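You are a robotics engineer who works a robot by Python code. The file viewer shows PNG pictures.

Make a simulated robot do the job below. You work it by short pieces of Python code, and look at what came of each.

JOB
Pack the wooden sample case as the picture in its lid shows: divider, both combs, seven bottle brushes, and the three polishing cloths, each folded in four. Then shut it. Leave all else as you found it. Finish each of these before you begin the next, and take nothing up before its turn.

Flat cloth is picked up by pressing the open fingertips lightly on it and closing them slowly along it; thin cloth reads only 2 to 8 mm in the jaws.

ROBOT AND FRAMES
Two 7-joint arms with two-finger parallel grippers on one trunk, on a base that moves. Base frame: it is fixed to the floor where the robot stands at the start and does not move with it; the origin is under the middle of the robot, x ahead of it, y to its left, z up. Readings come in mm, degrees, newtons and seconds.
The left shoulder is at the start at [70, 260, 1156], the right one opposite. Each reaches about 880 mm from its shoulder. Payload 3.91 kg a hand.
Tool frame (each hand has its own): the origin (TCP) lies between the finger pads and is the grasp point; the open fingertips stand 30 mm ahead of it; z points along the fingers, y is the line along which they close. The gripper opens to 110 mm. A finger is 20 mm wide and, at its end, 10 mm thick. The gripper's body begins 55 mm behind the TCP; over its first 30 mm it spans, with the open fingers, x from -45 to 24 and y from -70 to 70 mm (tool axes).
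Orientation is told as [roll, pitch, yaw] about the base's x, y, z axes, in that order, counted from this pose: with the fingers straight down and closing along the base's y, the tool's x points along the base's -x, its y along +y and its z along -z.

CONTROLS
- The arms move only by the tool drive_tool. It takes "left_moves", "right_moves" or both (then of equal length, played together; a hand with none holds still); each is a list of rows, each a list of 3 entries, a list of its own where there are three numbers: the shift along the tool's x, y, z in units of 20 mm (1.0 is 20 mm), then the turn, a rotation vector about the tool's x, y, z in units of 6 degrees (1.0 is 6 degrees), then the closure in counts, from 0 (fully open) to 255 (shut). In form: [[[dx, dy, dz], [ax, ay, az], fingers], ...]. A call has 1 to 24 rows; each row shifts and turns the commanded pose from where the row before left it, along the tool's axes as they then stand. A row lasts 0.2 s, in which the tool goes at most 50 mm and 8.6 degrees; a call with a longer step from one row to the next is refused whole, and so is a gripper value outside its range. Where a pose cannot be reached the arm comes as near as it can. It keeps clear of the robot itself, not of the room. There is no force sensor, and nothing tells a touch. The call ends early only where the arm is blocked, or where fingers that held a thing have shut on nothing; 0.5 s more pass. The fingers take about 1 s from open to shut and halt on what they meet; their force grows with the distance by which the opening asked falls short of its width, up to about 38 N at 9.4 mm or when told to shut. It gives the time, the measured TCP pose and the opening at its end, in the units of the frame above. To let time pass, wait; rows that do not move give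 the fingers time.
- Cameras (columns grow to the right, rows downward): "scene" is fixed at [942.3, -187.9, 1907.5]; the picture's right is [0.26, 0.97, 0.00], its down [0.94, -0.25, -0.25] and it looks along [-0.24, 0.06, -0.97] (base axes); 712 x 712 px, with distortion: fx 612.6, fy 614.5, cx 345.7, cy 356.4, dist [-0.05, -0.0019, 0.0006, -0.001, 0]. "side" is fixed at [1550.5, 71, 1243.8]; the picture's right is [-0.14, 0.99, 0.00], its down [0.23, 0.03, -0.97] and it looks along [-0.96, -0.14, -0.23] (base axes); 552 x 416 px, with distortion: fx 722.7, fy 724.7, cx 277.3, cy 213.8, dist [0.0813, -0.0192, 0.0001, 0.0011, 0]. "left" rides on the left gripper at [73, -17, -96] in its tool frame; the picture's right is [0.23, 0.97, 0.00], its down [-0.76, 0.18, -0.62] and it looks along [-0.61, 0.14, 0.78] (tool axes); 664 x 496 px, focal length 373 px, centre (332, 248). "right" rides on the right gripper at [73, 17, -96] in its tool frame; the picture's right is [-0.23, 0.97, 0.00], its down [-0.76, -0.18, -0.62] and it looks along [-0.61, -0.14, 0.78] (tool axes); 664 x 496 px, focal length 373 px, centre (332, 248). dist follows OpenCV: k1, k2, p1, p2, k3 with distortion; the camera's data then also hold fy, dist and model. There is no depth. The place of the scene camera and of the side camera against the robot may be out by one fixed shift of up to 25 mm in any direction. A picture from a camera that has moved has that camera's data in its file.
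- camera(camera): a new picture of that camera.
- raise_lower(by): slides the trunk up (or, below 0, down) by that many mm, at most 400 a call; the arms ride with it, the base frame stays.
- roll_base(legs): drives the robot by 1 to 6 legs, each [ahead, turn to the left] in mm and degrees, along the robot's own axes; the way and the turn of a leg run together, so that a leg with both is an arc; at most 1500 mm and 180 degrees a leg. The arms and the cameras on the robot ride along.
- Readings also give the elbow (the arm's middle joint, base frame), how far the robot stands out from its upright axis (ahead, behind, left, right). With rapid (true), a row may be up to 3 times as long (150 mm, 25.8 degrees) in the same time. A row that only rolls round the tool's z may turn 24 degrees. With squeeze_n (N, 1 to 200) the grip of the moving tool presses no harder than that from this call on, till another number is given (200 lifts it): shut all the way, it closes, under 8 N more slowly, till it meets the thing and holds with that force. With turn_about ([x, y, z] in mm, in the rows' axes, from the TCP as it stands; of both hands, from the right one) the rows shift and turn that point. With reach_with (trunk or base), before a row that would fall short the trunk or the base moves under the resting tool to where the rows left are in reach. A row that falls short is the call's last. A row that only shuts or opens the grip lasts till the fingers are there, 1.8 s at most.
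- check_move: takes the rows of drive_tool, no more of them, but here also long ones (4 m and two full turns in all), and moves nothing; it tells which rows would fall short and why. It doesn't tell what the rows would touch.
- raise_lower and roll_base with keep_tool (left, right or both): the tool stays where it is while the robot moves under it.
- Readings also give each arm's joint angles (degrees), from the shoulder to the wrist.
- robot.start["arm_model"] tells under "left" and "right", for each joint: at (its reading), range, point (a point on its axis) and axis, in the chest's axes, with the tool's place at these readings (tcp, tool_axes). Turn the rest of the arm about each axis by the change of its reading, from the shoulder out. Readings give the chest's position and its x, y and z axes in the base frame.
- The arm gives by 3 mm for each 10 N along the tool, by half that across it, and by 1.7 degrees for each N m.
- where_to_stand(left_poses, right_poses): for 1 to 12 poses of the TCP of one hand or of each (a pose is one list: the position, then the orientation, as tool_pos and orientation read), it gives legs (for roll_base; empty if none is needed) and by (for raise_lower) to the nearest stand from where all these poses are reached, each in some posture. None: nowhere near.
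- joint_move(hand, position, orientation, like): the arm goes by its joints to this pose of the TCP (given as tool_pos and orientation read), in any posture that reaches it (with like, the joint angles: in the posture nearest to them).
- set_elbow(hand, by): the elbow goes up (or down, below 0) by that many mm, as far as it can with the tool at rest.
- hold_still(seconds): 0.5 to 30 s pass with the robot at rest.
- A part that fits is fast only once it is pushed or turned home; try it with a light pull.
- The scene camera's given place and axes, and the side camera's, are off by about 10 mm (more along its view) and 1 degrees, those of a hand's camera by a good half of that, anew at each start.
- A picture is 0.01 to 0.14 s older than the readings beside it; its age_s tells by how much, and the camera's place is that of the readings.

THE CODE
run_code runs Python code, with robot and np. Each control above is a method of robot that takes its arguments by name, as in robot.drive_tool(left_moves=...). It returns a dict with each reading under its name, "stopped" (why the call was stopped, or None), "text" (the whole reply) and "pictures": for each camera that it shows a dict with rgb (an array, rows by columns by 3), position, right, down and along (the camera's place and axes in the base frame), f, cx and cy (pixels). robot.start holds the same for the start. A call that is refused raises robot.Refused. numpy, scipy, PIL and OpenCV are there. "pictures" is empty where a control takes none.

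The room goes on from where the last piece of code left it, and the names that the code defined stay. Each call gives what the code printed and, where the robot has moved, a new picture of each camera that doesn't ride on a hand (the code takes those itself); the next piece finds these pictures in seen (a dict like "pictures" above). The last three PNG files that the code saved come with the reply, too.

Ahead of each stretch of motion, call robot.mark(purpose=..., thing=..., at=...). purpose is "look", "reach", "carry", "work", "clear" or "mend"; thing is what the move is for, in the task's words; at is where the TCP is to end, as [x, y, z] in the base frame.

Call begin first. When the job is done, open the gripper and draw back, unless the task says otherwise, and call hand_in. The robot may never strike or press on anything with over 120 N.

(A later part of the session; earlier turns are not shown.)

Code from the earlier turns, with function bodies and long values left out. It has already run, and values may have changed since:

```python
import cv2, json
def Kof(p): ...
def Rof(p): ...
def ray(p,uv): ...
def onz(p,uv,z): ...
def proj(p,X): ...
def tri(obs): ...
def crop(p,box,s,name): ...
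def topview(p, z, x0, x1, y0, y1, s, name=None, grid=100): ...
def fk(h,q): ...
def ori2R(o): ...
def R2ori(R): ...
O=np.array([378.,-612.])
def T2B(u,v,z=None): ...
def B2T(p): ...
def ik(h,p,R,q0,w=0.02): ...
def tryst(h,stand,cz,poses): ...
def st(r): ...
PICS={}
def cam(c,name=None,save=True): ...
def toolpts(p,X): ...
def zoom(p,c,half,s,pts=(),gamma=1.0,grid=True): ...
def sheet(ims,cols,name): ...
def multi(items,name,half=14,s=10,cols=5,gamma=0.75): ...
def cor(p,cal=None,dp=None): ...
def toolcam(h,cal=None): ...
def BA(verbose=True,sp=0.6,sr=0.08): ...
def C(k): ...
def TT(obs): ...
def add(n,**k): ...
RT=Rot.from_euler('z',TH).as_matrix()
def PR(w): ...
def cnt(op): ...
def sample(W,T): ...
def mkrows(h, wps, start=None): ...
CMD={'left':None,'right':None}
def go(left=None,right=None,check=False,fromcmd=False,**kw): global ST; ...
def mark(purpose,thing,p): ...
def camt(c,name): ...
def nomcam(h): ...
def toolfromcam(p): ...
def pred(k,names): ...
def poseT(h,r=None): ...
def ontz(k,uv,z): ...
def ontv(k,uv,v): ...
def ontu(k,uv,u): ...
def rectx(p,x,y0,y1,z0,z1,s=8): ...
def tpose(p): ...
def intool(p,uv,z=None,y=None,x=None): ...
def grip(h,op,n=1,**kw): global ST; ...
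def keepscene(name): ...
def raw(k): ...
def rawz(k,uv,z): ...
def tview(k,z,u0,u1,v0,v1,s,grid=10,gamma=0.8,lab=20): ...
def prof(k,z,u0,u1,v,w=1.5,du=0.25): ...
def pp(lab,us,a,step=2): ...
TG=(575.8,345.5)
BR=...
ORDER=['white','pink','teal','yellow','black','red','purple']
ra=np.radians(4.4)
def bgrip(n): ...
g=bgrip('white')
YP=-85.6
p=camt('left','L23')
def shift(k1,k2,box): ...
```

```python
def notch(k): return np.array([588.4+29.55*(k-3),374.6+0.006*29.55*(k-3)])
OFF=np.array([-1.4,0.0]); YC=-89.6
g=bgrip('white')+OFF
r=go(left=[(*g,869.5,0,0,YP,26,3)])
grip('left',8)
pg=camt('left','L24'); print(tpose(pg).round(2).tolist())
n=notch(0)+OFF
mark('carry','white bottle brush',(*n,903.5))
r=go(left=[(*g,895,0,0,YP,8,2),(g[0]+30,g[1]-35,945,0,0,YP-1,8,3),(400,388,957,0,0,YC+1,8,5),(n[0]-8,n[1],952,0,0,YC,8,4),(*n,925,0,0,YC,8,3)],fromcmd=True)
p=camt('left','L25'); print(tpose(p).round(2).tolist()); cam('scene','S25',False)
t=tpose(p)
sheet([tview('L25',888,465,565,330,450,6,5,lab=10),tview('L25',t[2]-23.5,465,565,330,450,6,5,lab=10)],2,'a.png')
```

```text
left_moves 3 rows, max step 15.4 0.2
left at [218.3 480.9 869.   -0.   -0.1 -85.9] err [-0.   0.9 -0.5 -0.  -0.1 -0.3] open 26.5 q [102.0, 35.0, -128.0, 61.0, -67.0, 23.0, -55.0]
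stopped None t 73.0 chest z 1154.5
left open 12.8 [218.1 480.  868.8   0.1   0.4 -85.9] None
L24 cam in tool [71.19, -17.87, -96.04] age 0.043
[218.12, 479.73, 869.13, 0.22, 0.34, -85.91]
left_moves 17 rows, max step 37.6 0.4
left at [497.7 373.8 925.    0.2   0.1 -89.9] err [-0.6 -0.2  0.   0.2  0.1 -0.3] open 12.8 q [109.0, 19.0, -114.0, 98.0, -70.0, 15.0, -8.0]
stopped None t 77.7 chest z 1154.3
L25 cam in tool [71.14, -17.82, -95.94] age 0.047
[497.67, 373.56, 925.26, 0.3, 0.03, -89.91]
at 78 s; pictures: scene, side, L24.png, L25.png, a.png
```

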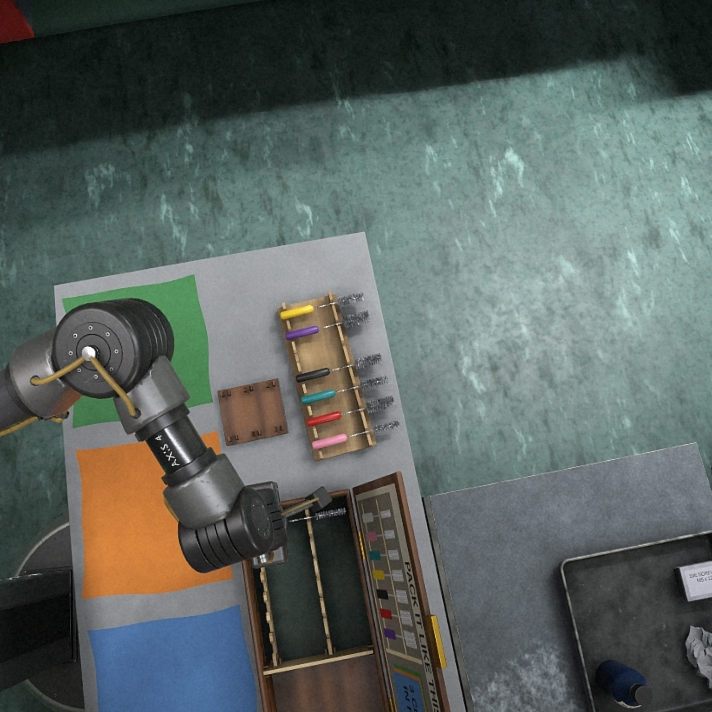

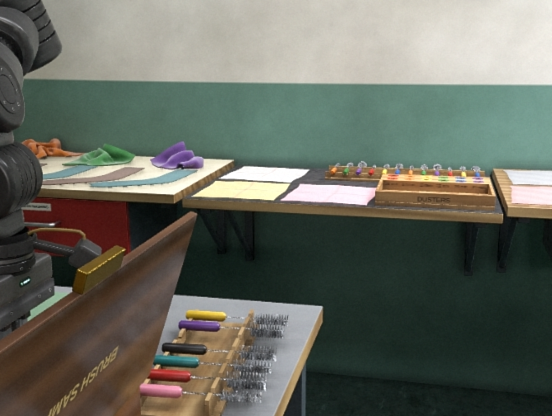

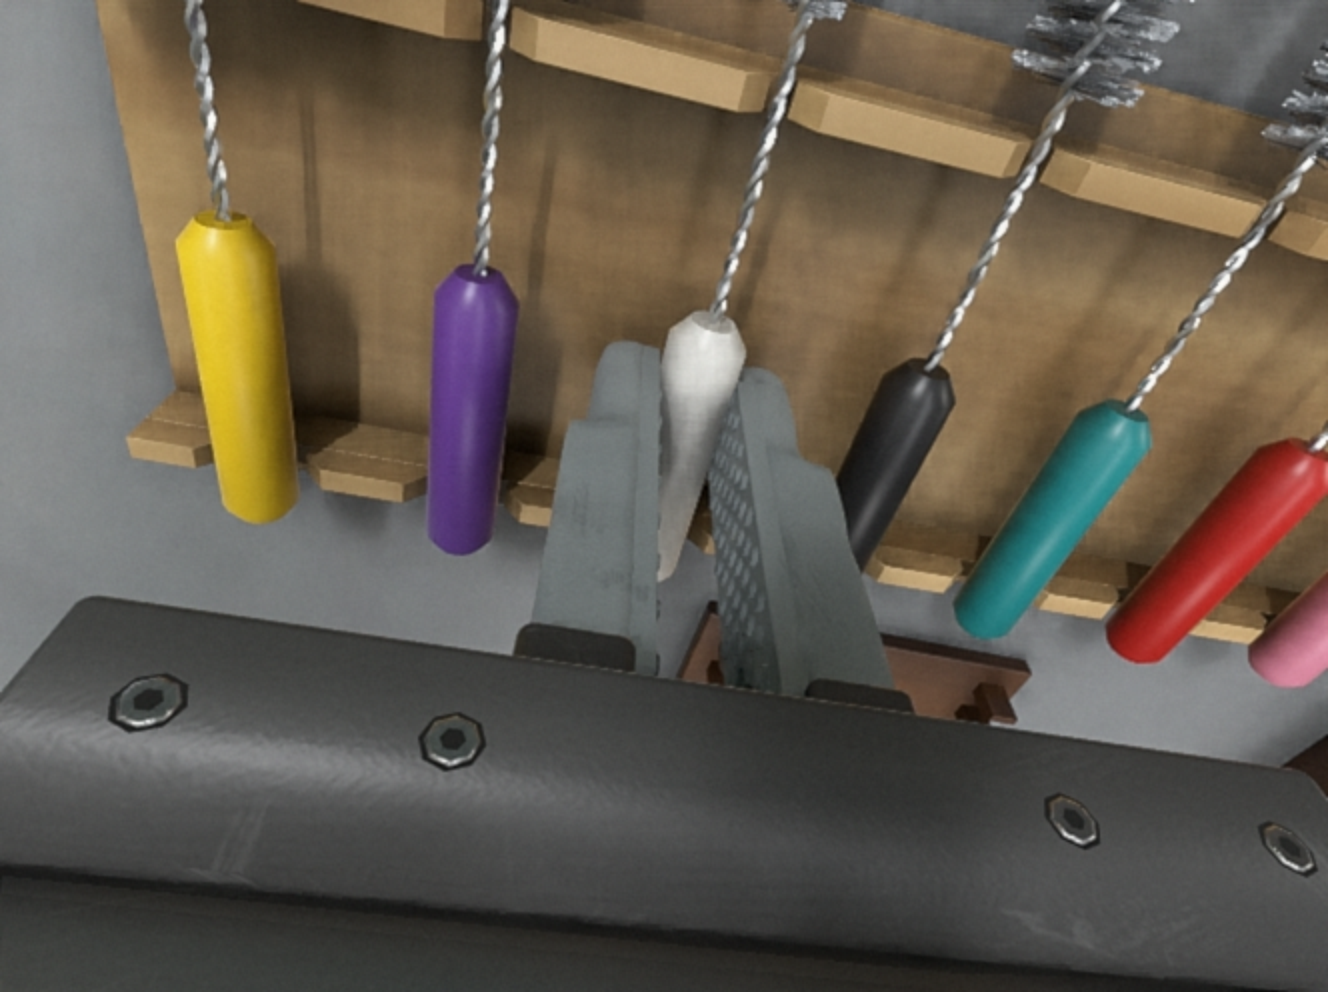

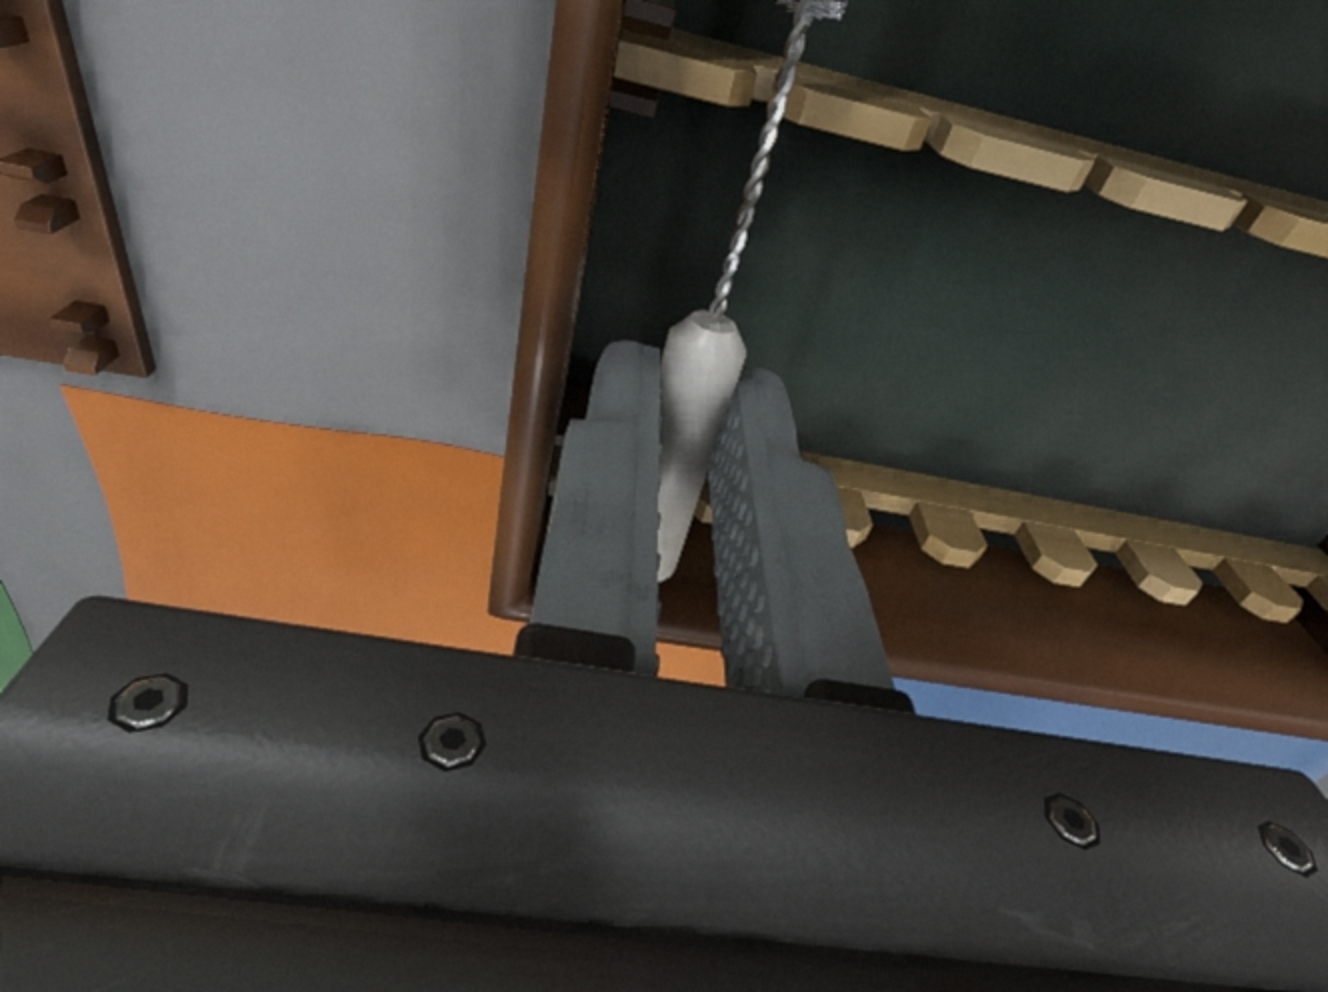

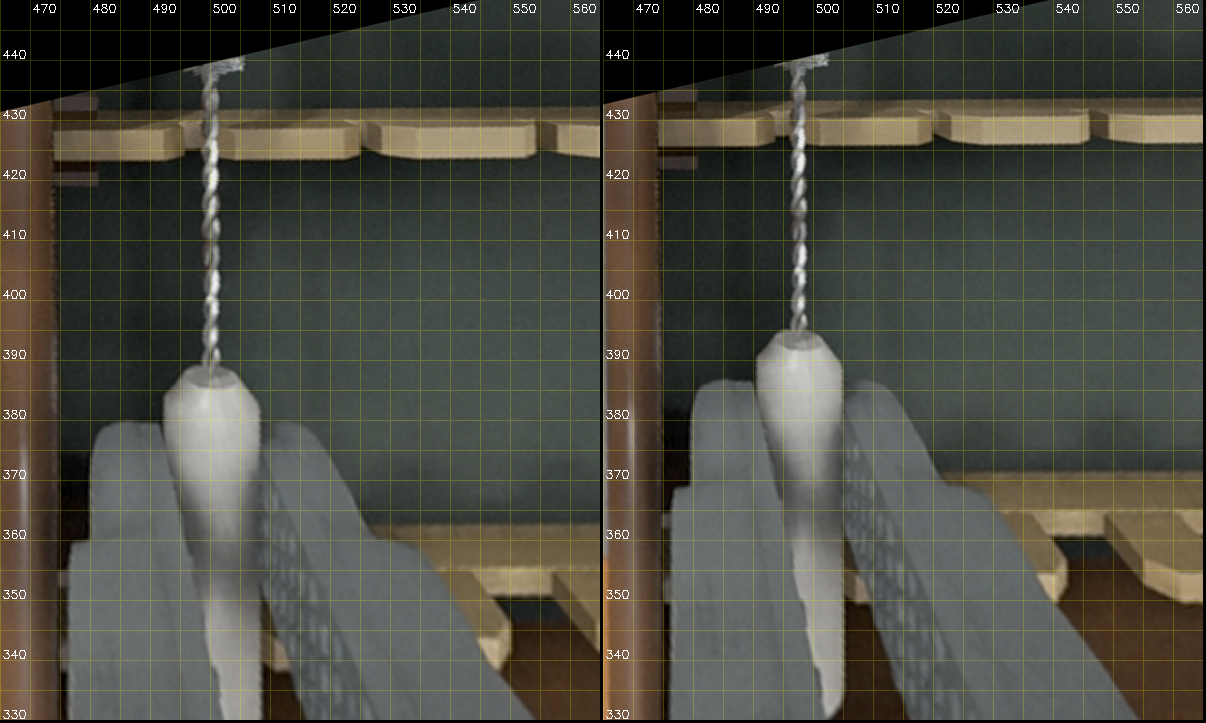

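```python
r=go(left=[(498.5,373.8,912,0,0,YC,8,2),(498.5,373.8,900,0,0,YC,8,3)])
p=camt('left','L26'); print(tpose(p).round(2).tolist())
```

```text
left_moves 5 rows, max step 6.8 0.2
left at [498.8 373.5 902.6   0.2   0.1 -89.4] err [ 0.3 -0.3  2.6  0.2  0.1  0.2] open 12.8 q [106.0, 19.0, -115.0, 98.0, -69.0, 12.0, -8.0]
stopped None t 79.0 chest z 1154.4
L26 cam in tool [71.05, -17.78, -95.94] age 0.031
[498.81, 373.26, 902.78, 0.31, 0.08, -89.37]
at 79 s; pictures: scene, side, L26.png
```

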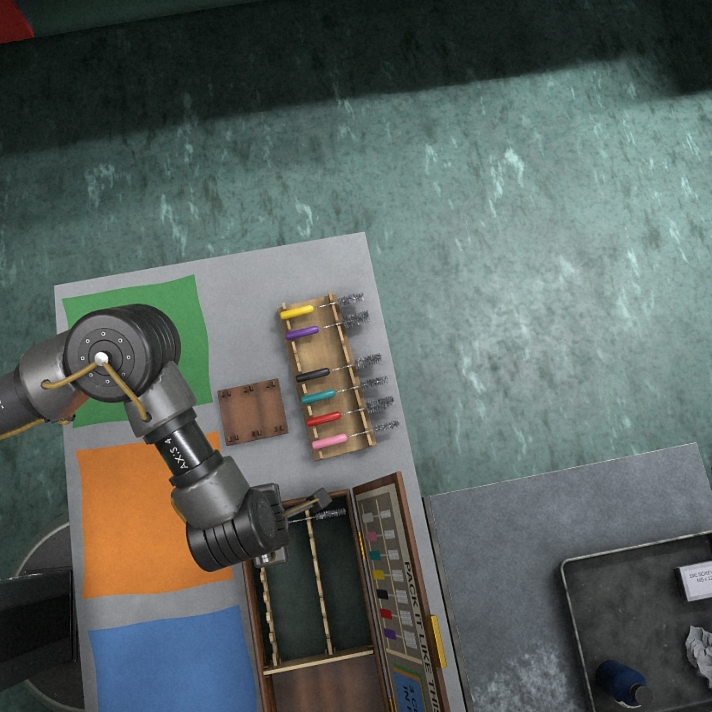

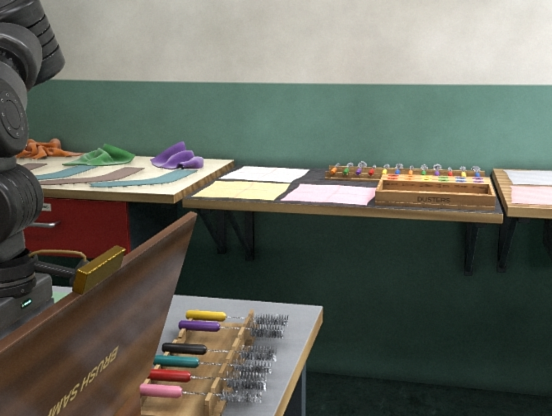

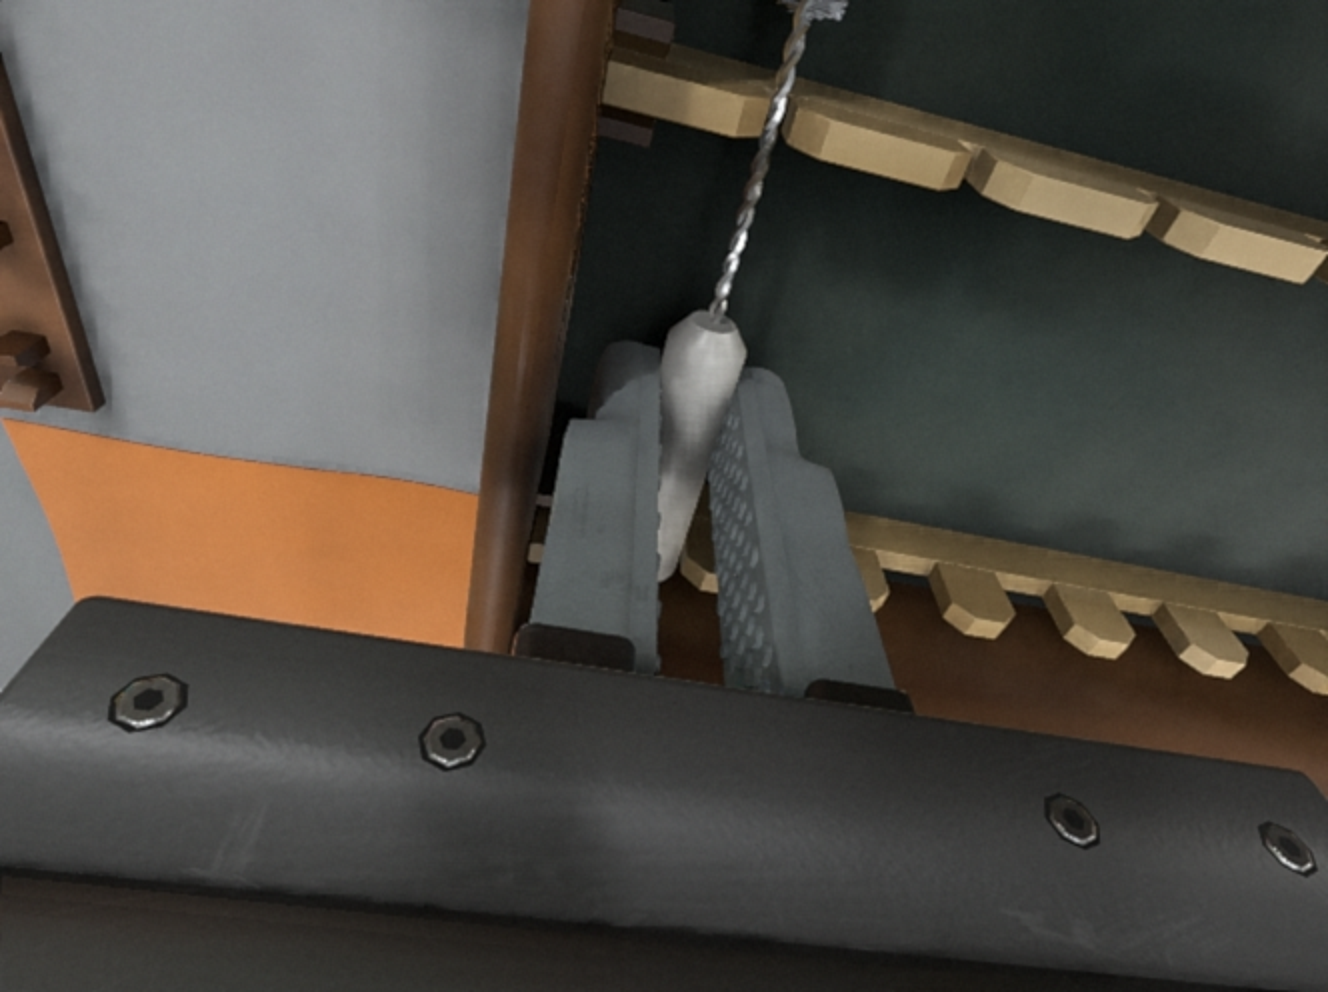

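```python
def vview(k,v,u0,u1,z0,z1,s,grid=5,gamma=0.7,dv=0.0):
    p=C(k)
    U,Z=np.meshgrid(np.arange(u0,u1,1/s),np.arange(z1,z0,-1/s))
    P=np.stack([U,v+dv*(U-u0),Z],-1)@RT.T+np.r_[O,0]
    uv=proj(p,P).astype(np.float32)
    im=cv2.remap(p['rgb'],uv[...,0],uv[...,1],cv2.INTER_CUBIC); im=(255*(im/255.)**gamma).astype(np.uint8); ov=im.copy()
    for x in range(int(np.ceil(u0/grid)*grid),int(u1),grid): c=int(round((x-u0)*s)); cv2.line(ov,(c,0),(c,im.shape[0]),(255,255,0),1)
    for y in range(int(np.ceil(z0/grid)*grid),int(z1),grid): c=int(round((z1-y)*s)); cv2.line(ov,(0,c),(im.shape[1],c),(255,255,0),1)
    im=cv2.addWeighted(im,0.8,ov,0.2,0)
    for x in range(int(np.ceil(u0/10)*10),int(u1),10): cv2.putText(im,str(x),(int((x-u0)*s)+2,12),0,0.4,(255,255,255),1)
    for y in range(int(np.ceil(z0/10)*10),int(z1),10): cv2.putText(im,str(y),(2,int((z1-y)*s)-2),0,0.4,(255,255,255),1)
    return im
sheet([vview('L26',344.6,540,670,850,900,10,dv=0.007),vview('L21',426.5,520,650,850,900,10,dv=0.007)],1,'a.png')
```

```text
at 79 s; pictures: a.png
```

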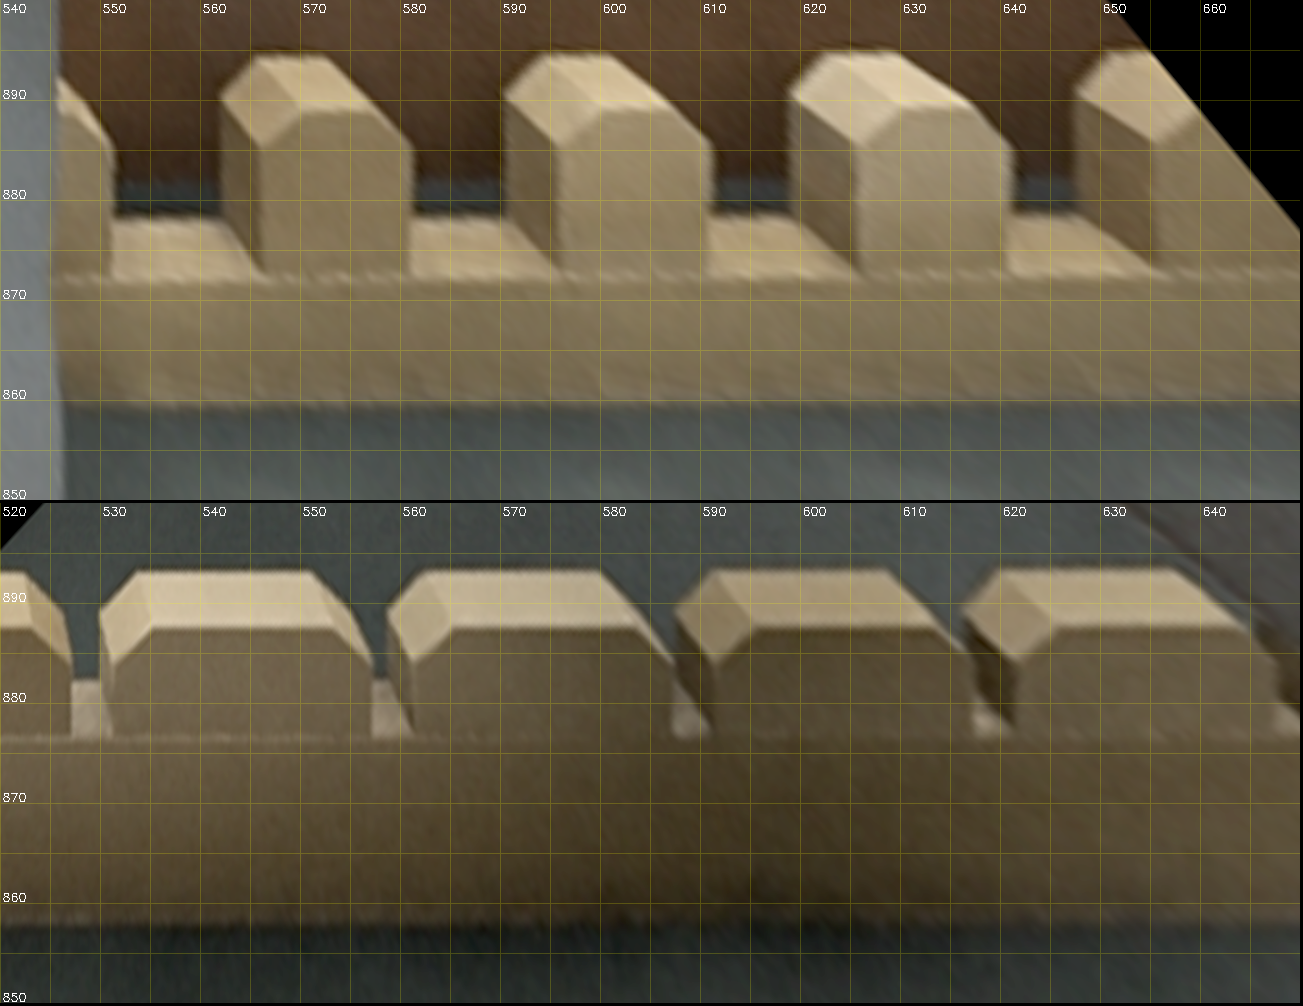

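```python
def fetch(name,kprev):
    n=CMD['left'][:2].copy(); g=bgrip(name)+OFF
    mark('clear',ORDER[kprev]+' bottle brush',(*n,945))
    go(left=[(*n,902.5,0,0,YC,19.5,1),(*n,903,0,0,YC,19.5,1),(n[0]-1,n[1],925,0,0,YC,19.5,1)],fromcmd=True) if False else None
    d=np.hypot(*(g-n)); m=0.45*n+0.55*g
    w=[(*n,902.5,0,0,YC,19.5,1),(*n,903,0,0,YC,19.5,1),(n[0]-2,n[1],928,0,0,YC,19.5,2),(n[0]-25,n[1]+3,950,0,0,YC,22,1)]
    k=max(2,int(np.ceil((d-50)/36)))
    w+=[(g[0]+12,g[1]-22,925 if g[0]<350 else 942,0,0,YP-0.5,26,k),(*g,892,0,0,YP,26,2),(*g,869.3,0,0,YP,26,2)]
    mark('reach',name+' bottle brush',(*g,869.3))
    r=go(left=w,fromcmd=True)
    e=poseT('left')[:3]-np.r_[g,869.3]
    return not r['stopped'] and abs(e[0])<3 and abs(e[2])<3
def put(name):
    k=ORDER.index(name); g=bgrip(name)+OFF; n=notch(k)+OFF
    r=grip('left',8)
    if not 11<r['left_opening']<15: print('bad grip'); return False
    mark('carry',name+' bottle brush',(*n,902))
    a=(min(g[0]+28,395),g[1]-40,948); b=(max(n[0]-22,478),n[1]+2,953)
    kk=max(2,int(np.ceil(np.hypot(a[0]-b[0],a[1]-b[1])/35)))
    w=[(*g,893,0,0,YP,8,2),(*a,0,0,YP-1,8,2)]
    if b[0]>520: 
        k1=max(2,int(np.ceil(np.hypot(a[0]-462,a[1]-384)/35))); k2=max(1,int(np.ceil((b[0]-462)/35)))
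        w+=[(462,384,956,0,0,YC+0.3,8,k1),(*b,0,0,YC,8,k2)]
    else: w+=[(*b,0,0,YC,8,kk)]
    w+=[(*n,918,0,0,YC,8,3)]
    r=go(left=w,fromcmd=True)
    if r['stopped']: return False
    r=go(left=[(*n,901.5,0,0,YC,8,3)])
    return poseT('left')[2]<903.8 and r['left_opening']>11
if fetch('pink',0): print('placed',put('pink'))
p=camt('left','L27')
```

```text
left_moves 13 rows, max step 37.0 1.2
left at [377.3 492.4 869.3   0.1  -0.2 -85.8] err [ 0.1 -0.   0.   0.1 -0.2 -0.2] open 26.8 q [101.0, 21.0, -126.0, 64.0, -65.0, 23.0, -36.0]
stopped None t 81.9 chest z 1155.1
left open 12.8 [377.3 492.3 869.3   0.1  -0.1 -85.3] None
left_moves 11 rows, max step 41.8 1.0
left at [528.4 373.9 918.8   0.1   0.  -89.6] err [ 0.5 -0.3  0.8  0.1  0.   0. ] open 12.8 q [109.0, 14.0, -116.0, 96.0, -66.0, 16.0, -5.0]
stopped None t 85.2 chest z 1155.3
left_moves 3 rows, max step 7.0 0.0
left at [528.  374.4 903.3   0.2   0.  -89.6] err [0.1 0.2 1.8 0.2 0.  0. ] open 12.8 q [107.0, 14.0, -117.0, 96.0, -66.0, 14.0, -5.0]
stopped None t 86.0 chest z 1155.3
placed True
L27 cam in tool [71.25, -17.66, -95.96] age 0.022
at 86 s; pictures: scene, side, L27.png
```

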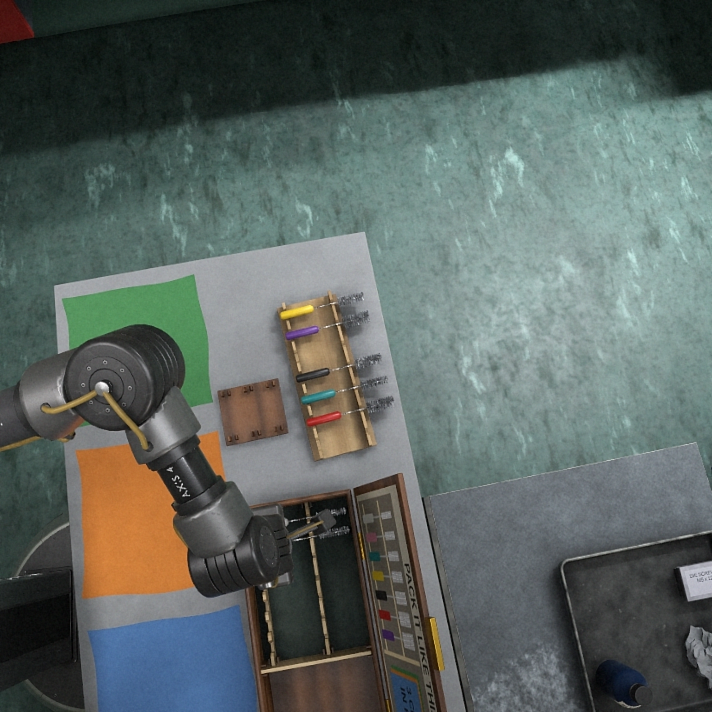

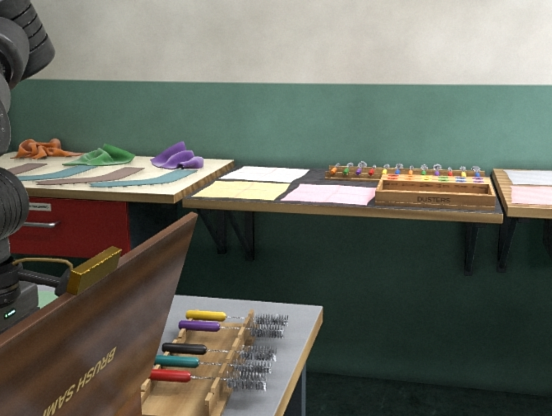

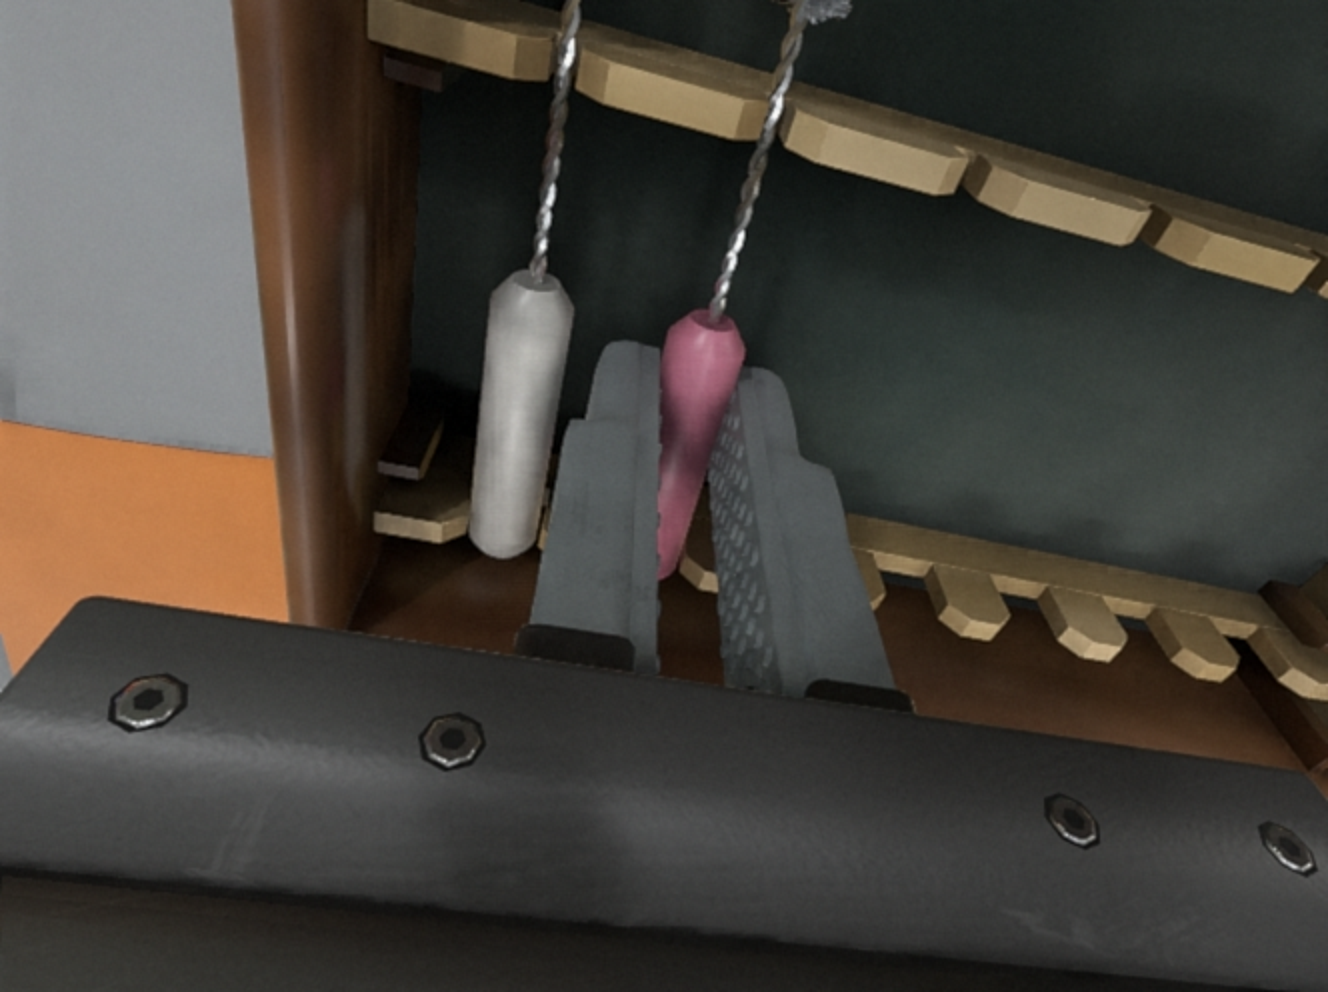

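```python
cam('scene','S27',False); cam('side','D27',False)
for k in ('S23','S25','S27'): print(k,shift('S',k,(352,465,410,530)),shift('S',k,(380,600,455,700)),shift('S',k,(255,675,300,712)))
sheet([zoom(PICS['S25'],(330,590),120,3),zoom(PICS['S27'],(330,590),120,3),zoom(PICS['D'],(120,300),120,3),zoom(PICS['D27'],(120,300),120,3)],2,'a.png')
sheet([tview('S23',907,450,760,300,530,4.4),tview('S27',907,450,760,300,530,4.4)],1,'b.png')
```

```text
S23 ([-0.9100000262260437, -0.019999999552965164], 0.996) ([-0.5699999928474426, -0.1599999964237213], 0.988) ([-0.5099999904632568, 0.2800000011920929], 0.946)
S25 ([-0.9599999785423279, 0.029999999329447746], 0.949) ([-0.5799999833106995, -0.18000000715255737], 0.986) ([-0.5199999809265137, 0.09000000357627869], 0.982)
S27 ([-0.25, 1.0499999523162842], 0.945) ([-2.1500000953674316, 1.6299999952316284], 0.918) ([-3.200000047683716, -0.5], 0.938)
at 86 s; pictures: a.png
```

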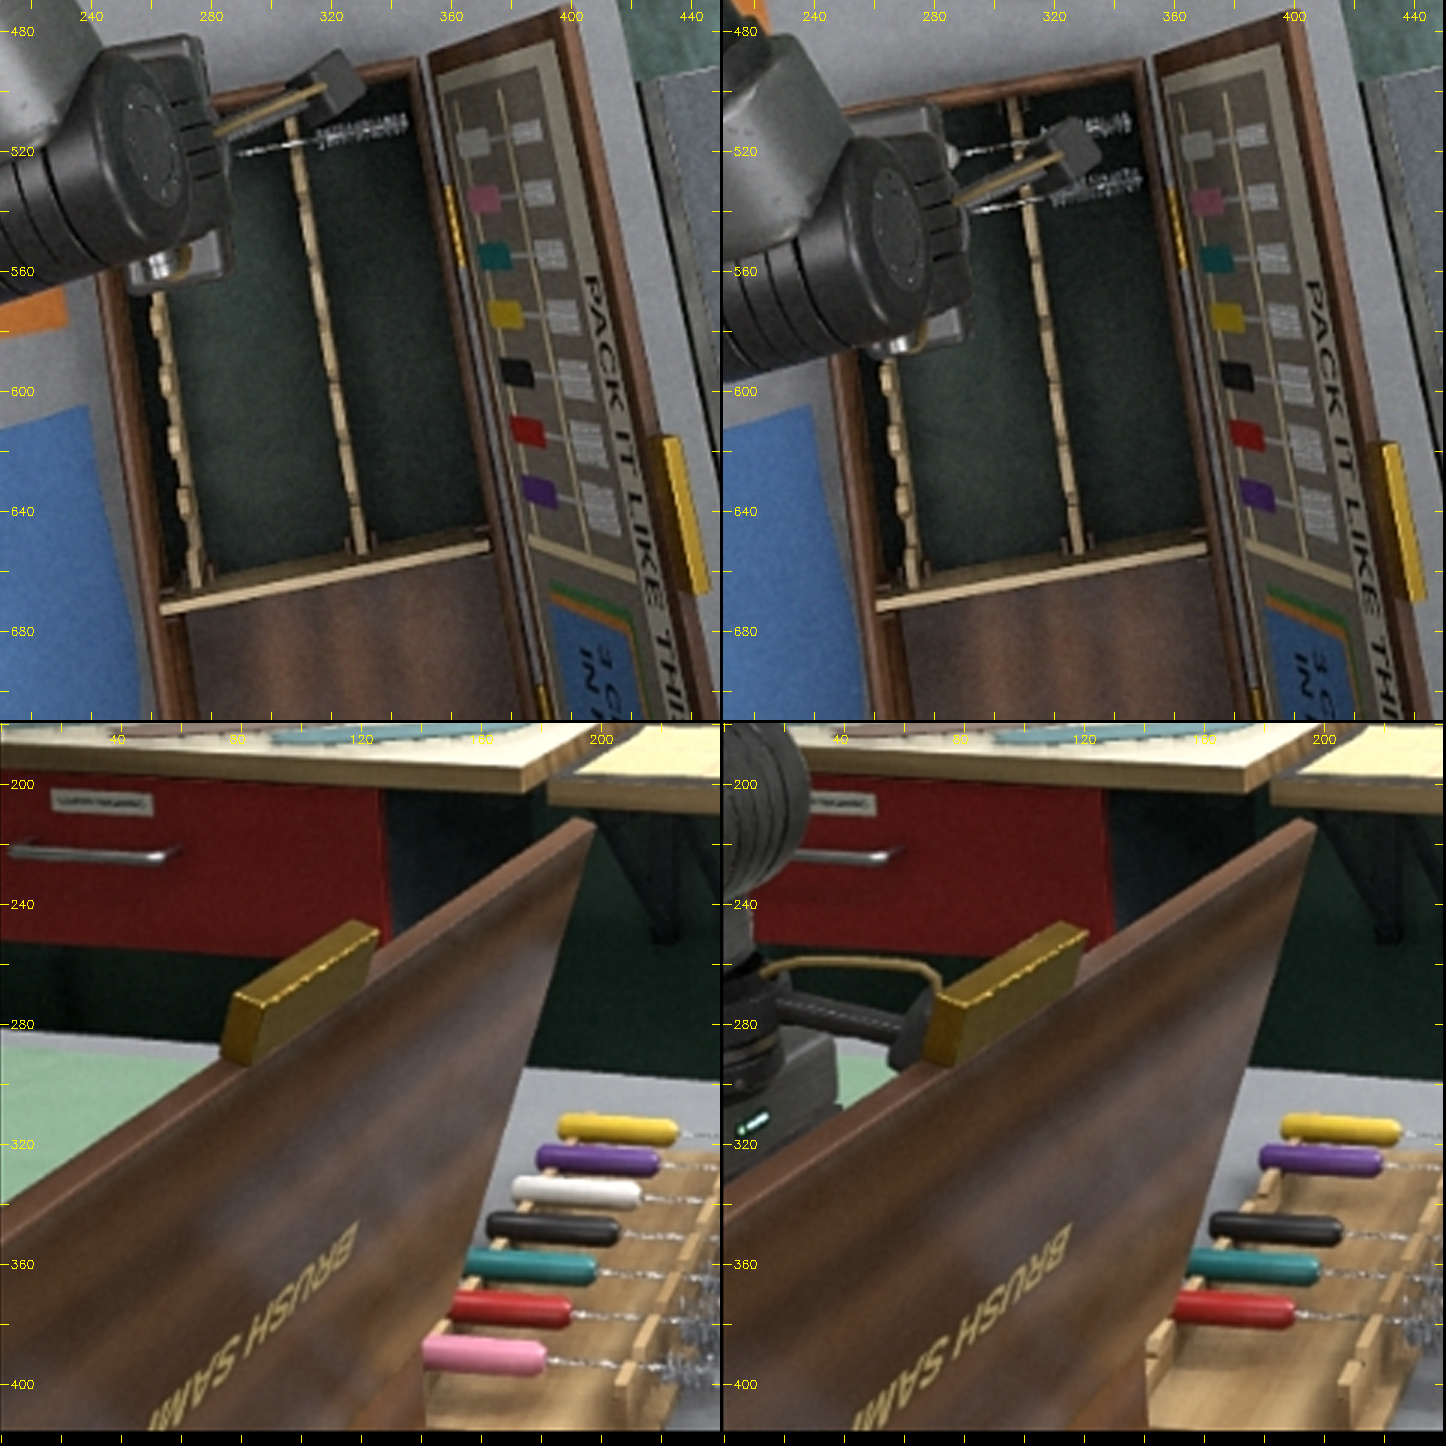

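```python
sheet([tview('S27',888,460,720,320,450,5.4),tview('L27',888,460,720,320,450,5.4)],1,'a.png')
```

```text
at 86 s; pictures: a.png
```

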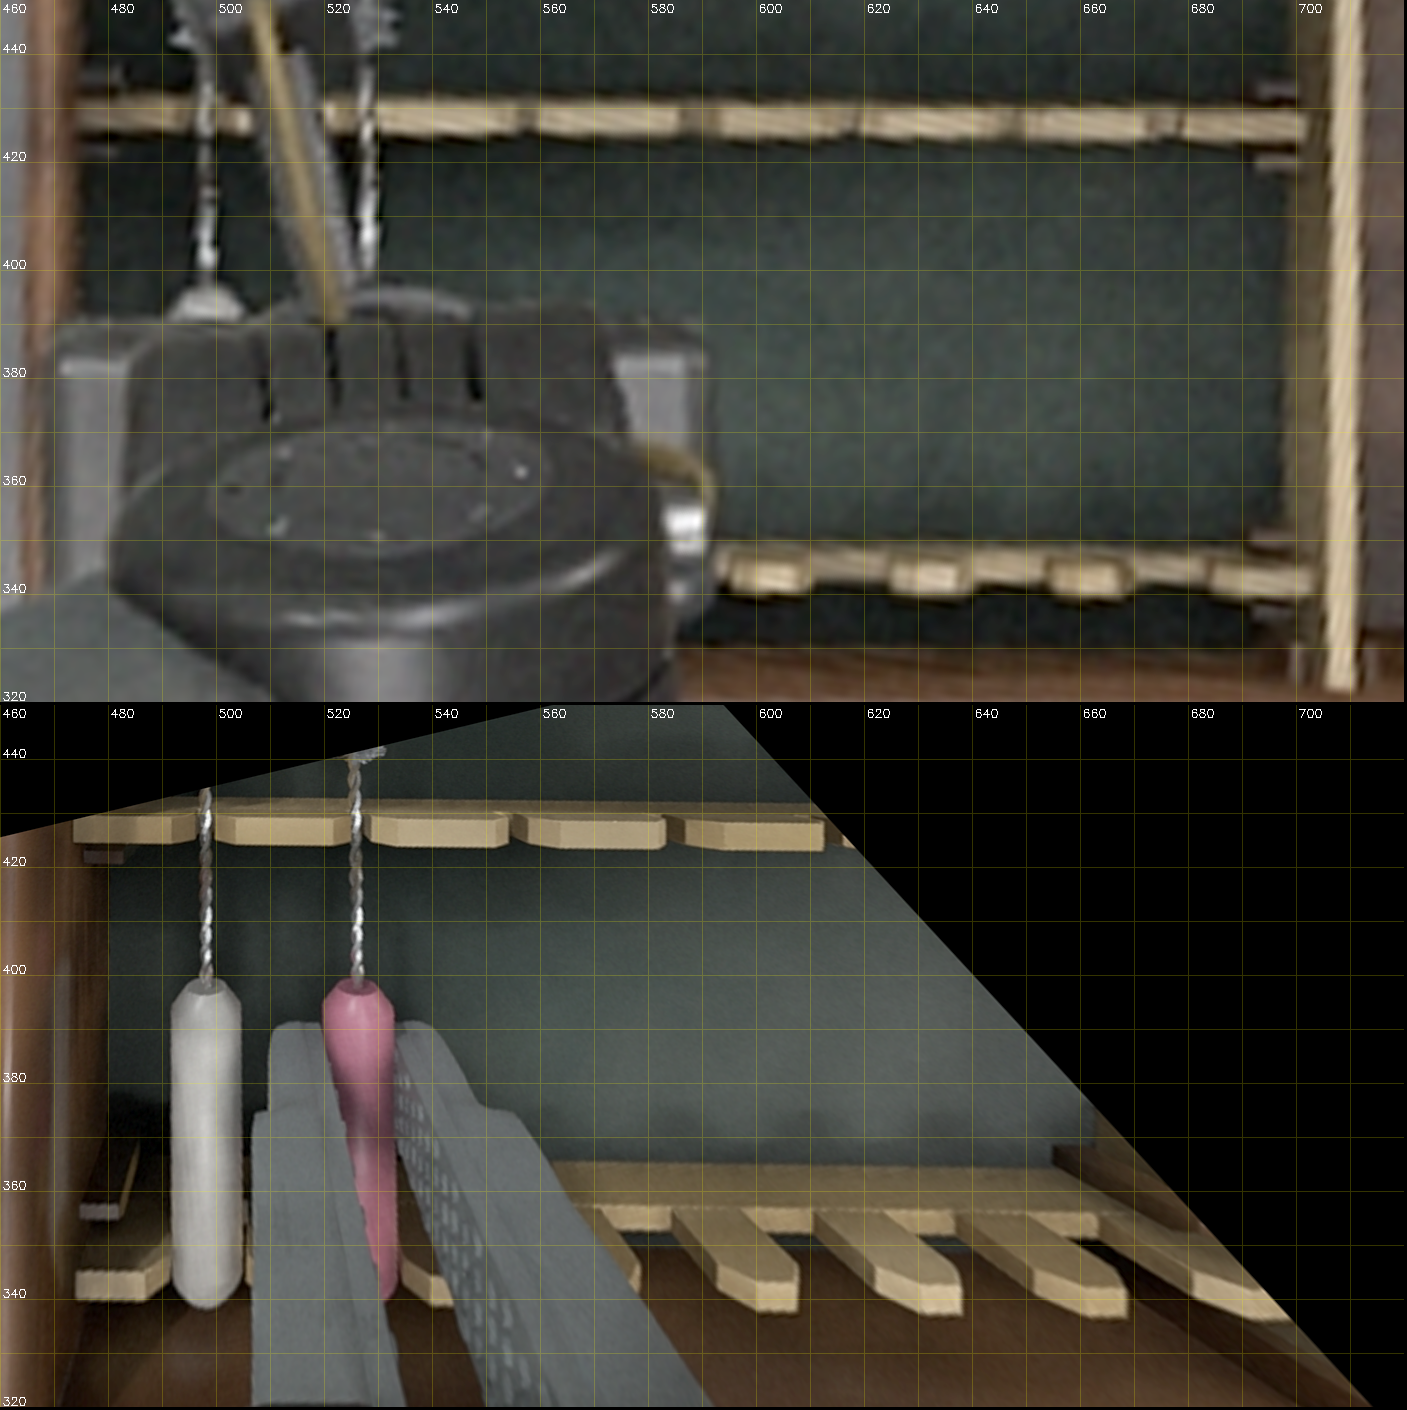

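```python
def notch(k): return np.array([527.75+29.55*(k-1),374.2-0.011*29.55*(k-1)])-OFF
YC=-90.0
def put(name):
    k=ORDER.index(name); g=bgrip(name)+OFF; n=notch(k)+OFF
    r=grip('left',8)
    if not 11<r['left_opening']<15: print('bad grip'); return False
    mark('carry',name+' bottle brush',(*n,902))
    a=(g[0]+min(28,(425-g[0])*0.2),g[1]-40,945); m=(425,376,956); b=(n[0]-22,n[1]-1,950)
    k1=max(2,int(np.ceil(np.hypot(a[0]-m[0],a[1]-m[1])/35))); k2=max(1,int(np.ceil((b[0]-m[0])/35)))
    w=[(*g,893,0,0,YP,8,2),(*a,0,0,YP-1,8,2),(*m,0,0,YC+0.5,8,k1),(*b,0,0,YC,8,k2),(*n,918,0,0,YC,8,3)]
    r=go(left=w,fromcmd=True)
    if r['stopped']: return False
    r=go(left=[(*n,901.7,0,0,YC,8,3)])
    return poseT('left')[2]<903.9 and r['left_opening']>11
ok=fetch('teal',1) and put('teal'); print(ok)
camt('left','L28')
if ok:
    ok=fetch('yellow',2) and put('yellow'); print(ok)
    camt('left','L29')
cam('scene','S29',False); print(shift('S27','S29',(365,465,410,530)),shift('S27','S29',(380,600,455,700)))
```

```text
left_moves 15 rows, max step 43.6 0.9
left at [297.8 486.  869.5  -0.   -0.1 -85.5] err [-0.1  0.   0.2 -0.  -0.1  0.1] open 25.8 q [102.0, 29.0, -125.0, 65.0, -67.0, 21.0, -44.0]
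stopped None t 89.5 chest z 1155.2
left open 12.8 [297.8 486.  869.4  -0.   -0.1 -85.5] None
left_moves 15 rows, max step 37.9 0.9
left at [557.8 374.  917.6  -0.1   0.1 -89.8] err [ 0.5  0.2 -0.4 -0.1  0.1  0.2] open 12.8 q [107.0, 11.0, -113.0, 92.0, -70.0, 16.0, -5.0]
stopped None t 93.7 chest z 1155.7
left_moves 3 rows, max step 6.5 0.1
left at [556.7 373.2 903.3  -0.1   0.1 -89.8] err [-0.6 -0.6  1.6 -0.1  0.1  0.2] open 12.8 q [105.0, 11.0, -114.0, 92.0, -69.0, 14.0, -5.0]
stopped None t 94.6 chest z 1155.7
True
L28 cam in tool [71.3, -17.8, -95.84] age 0.048
left_moves 20 rows, max step 44.4 0.5
left at [138.3 473.9 868.8   0.   -0.3 -85.7] err [-0.7  0.4 -0.5  0.  -0.3 -0.1] open 25.8 q [100.0, 39.0, -130.0, 51.0, -68.0, 27.0, -68.0]
stopped None t 99.4 chest z 1154.5
left open 12.8 [138.2 474.  868.6   0.1  -0.3 -85.7] None
left_moves 19 rows, max step 42.3 0.6
left at [586.3 373.  918.    0.3  -0.2 -90.1] err [-0.5 -0.6  0.   0.3 -0.2 -0.1] open 12.8 q [107.0, 7.0, -113.0, 89.0, -69.0, 17.0, -4.0]
stopped None t 104.3 chest z 1154.5
left_moves 3 rows, max step 6.7 0.2
left at [586.4 373.7 902.5  -0.1  -0.1 -90.2] err [-0.5  0.1  0.8 -0.1 -0.1 -0.2] open 12.8 q [105.0, 6.0, -114.0, 89.0, -68.0, 16.0, -4.0]
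stopped None t 105.3 chest z 1154.6
True
L29 cam in tool [71.19, -17.73, -95.99] age 0.043
([-0.0, -0.03999999910593033], 0.992) ([0.019999999552965164, 0.0], 0.994)
at 105 s; pictures: scene, side, L28.png, L29.png
```

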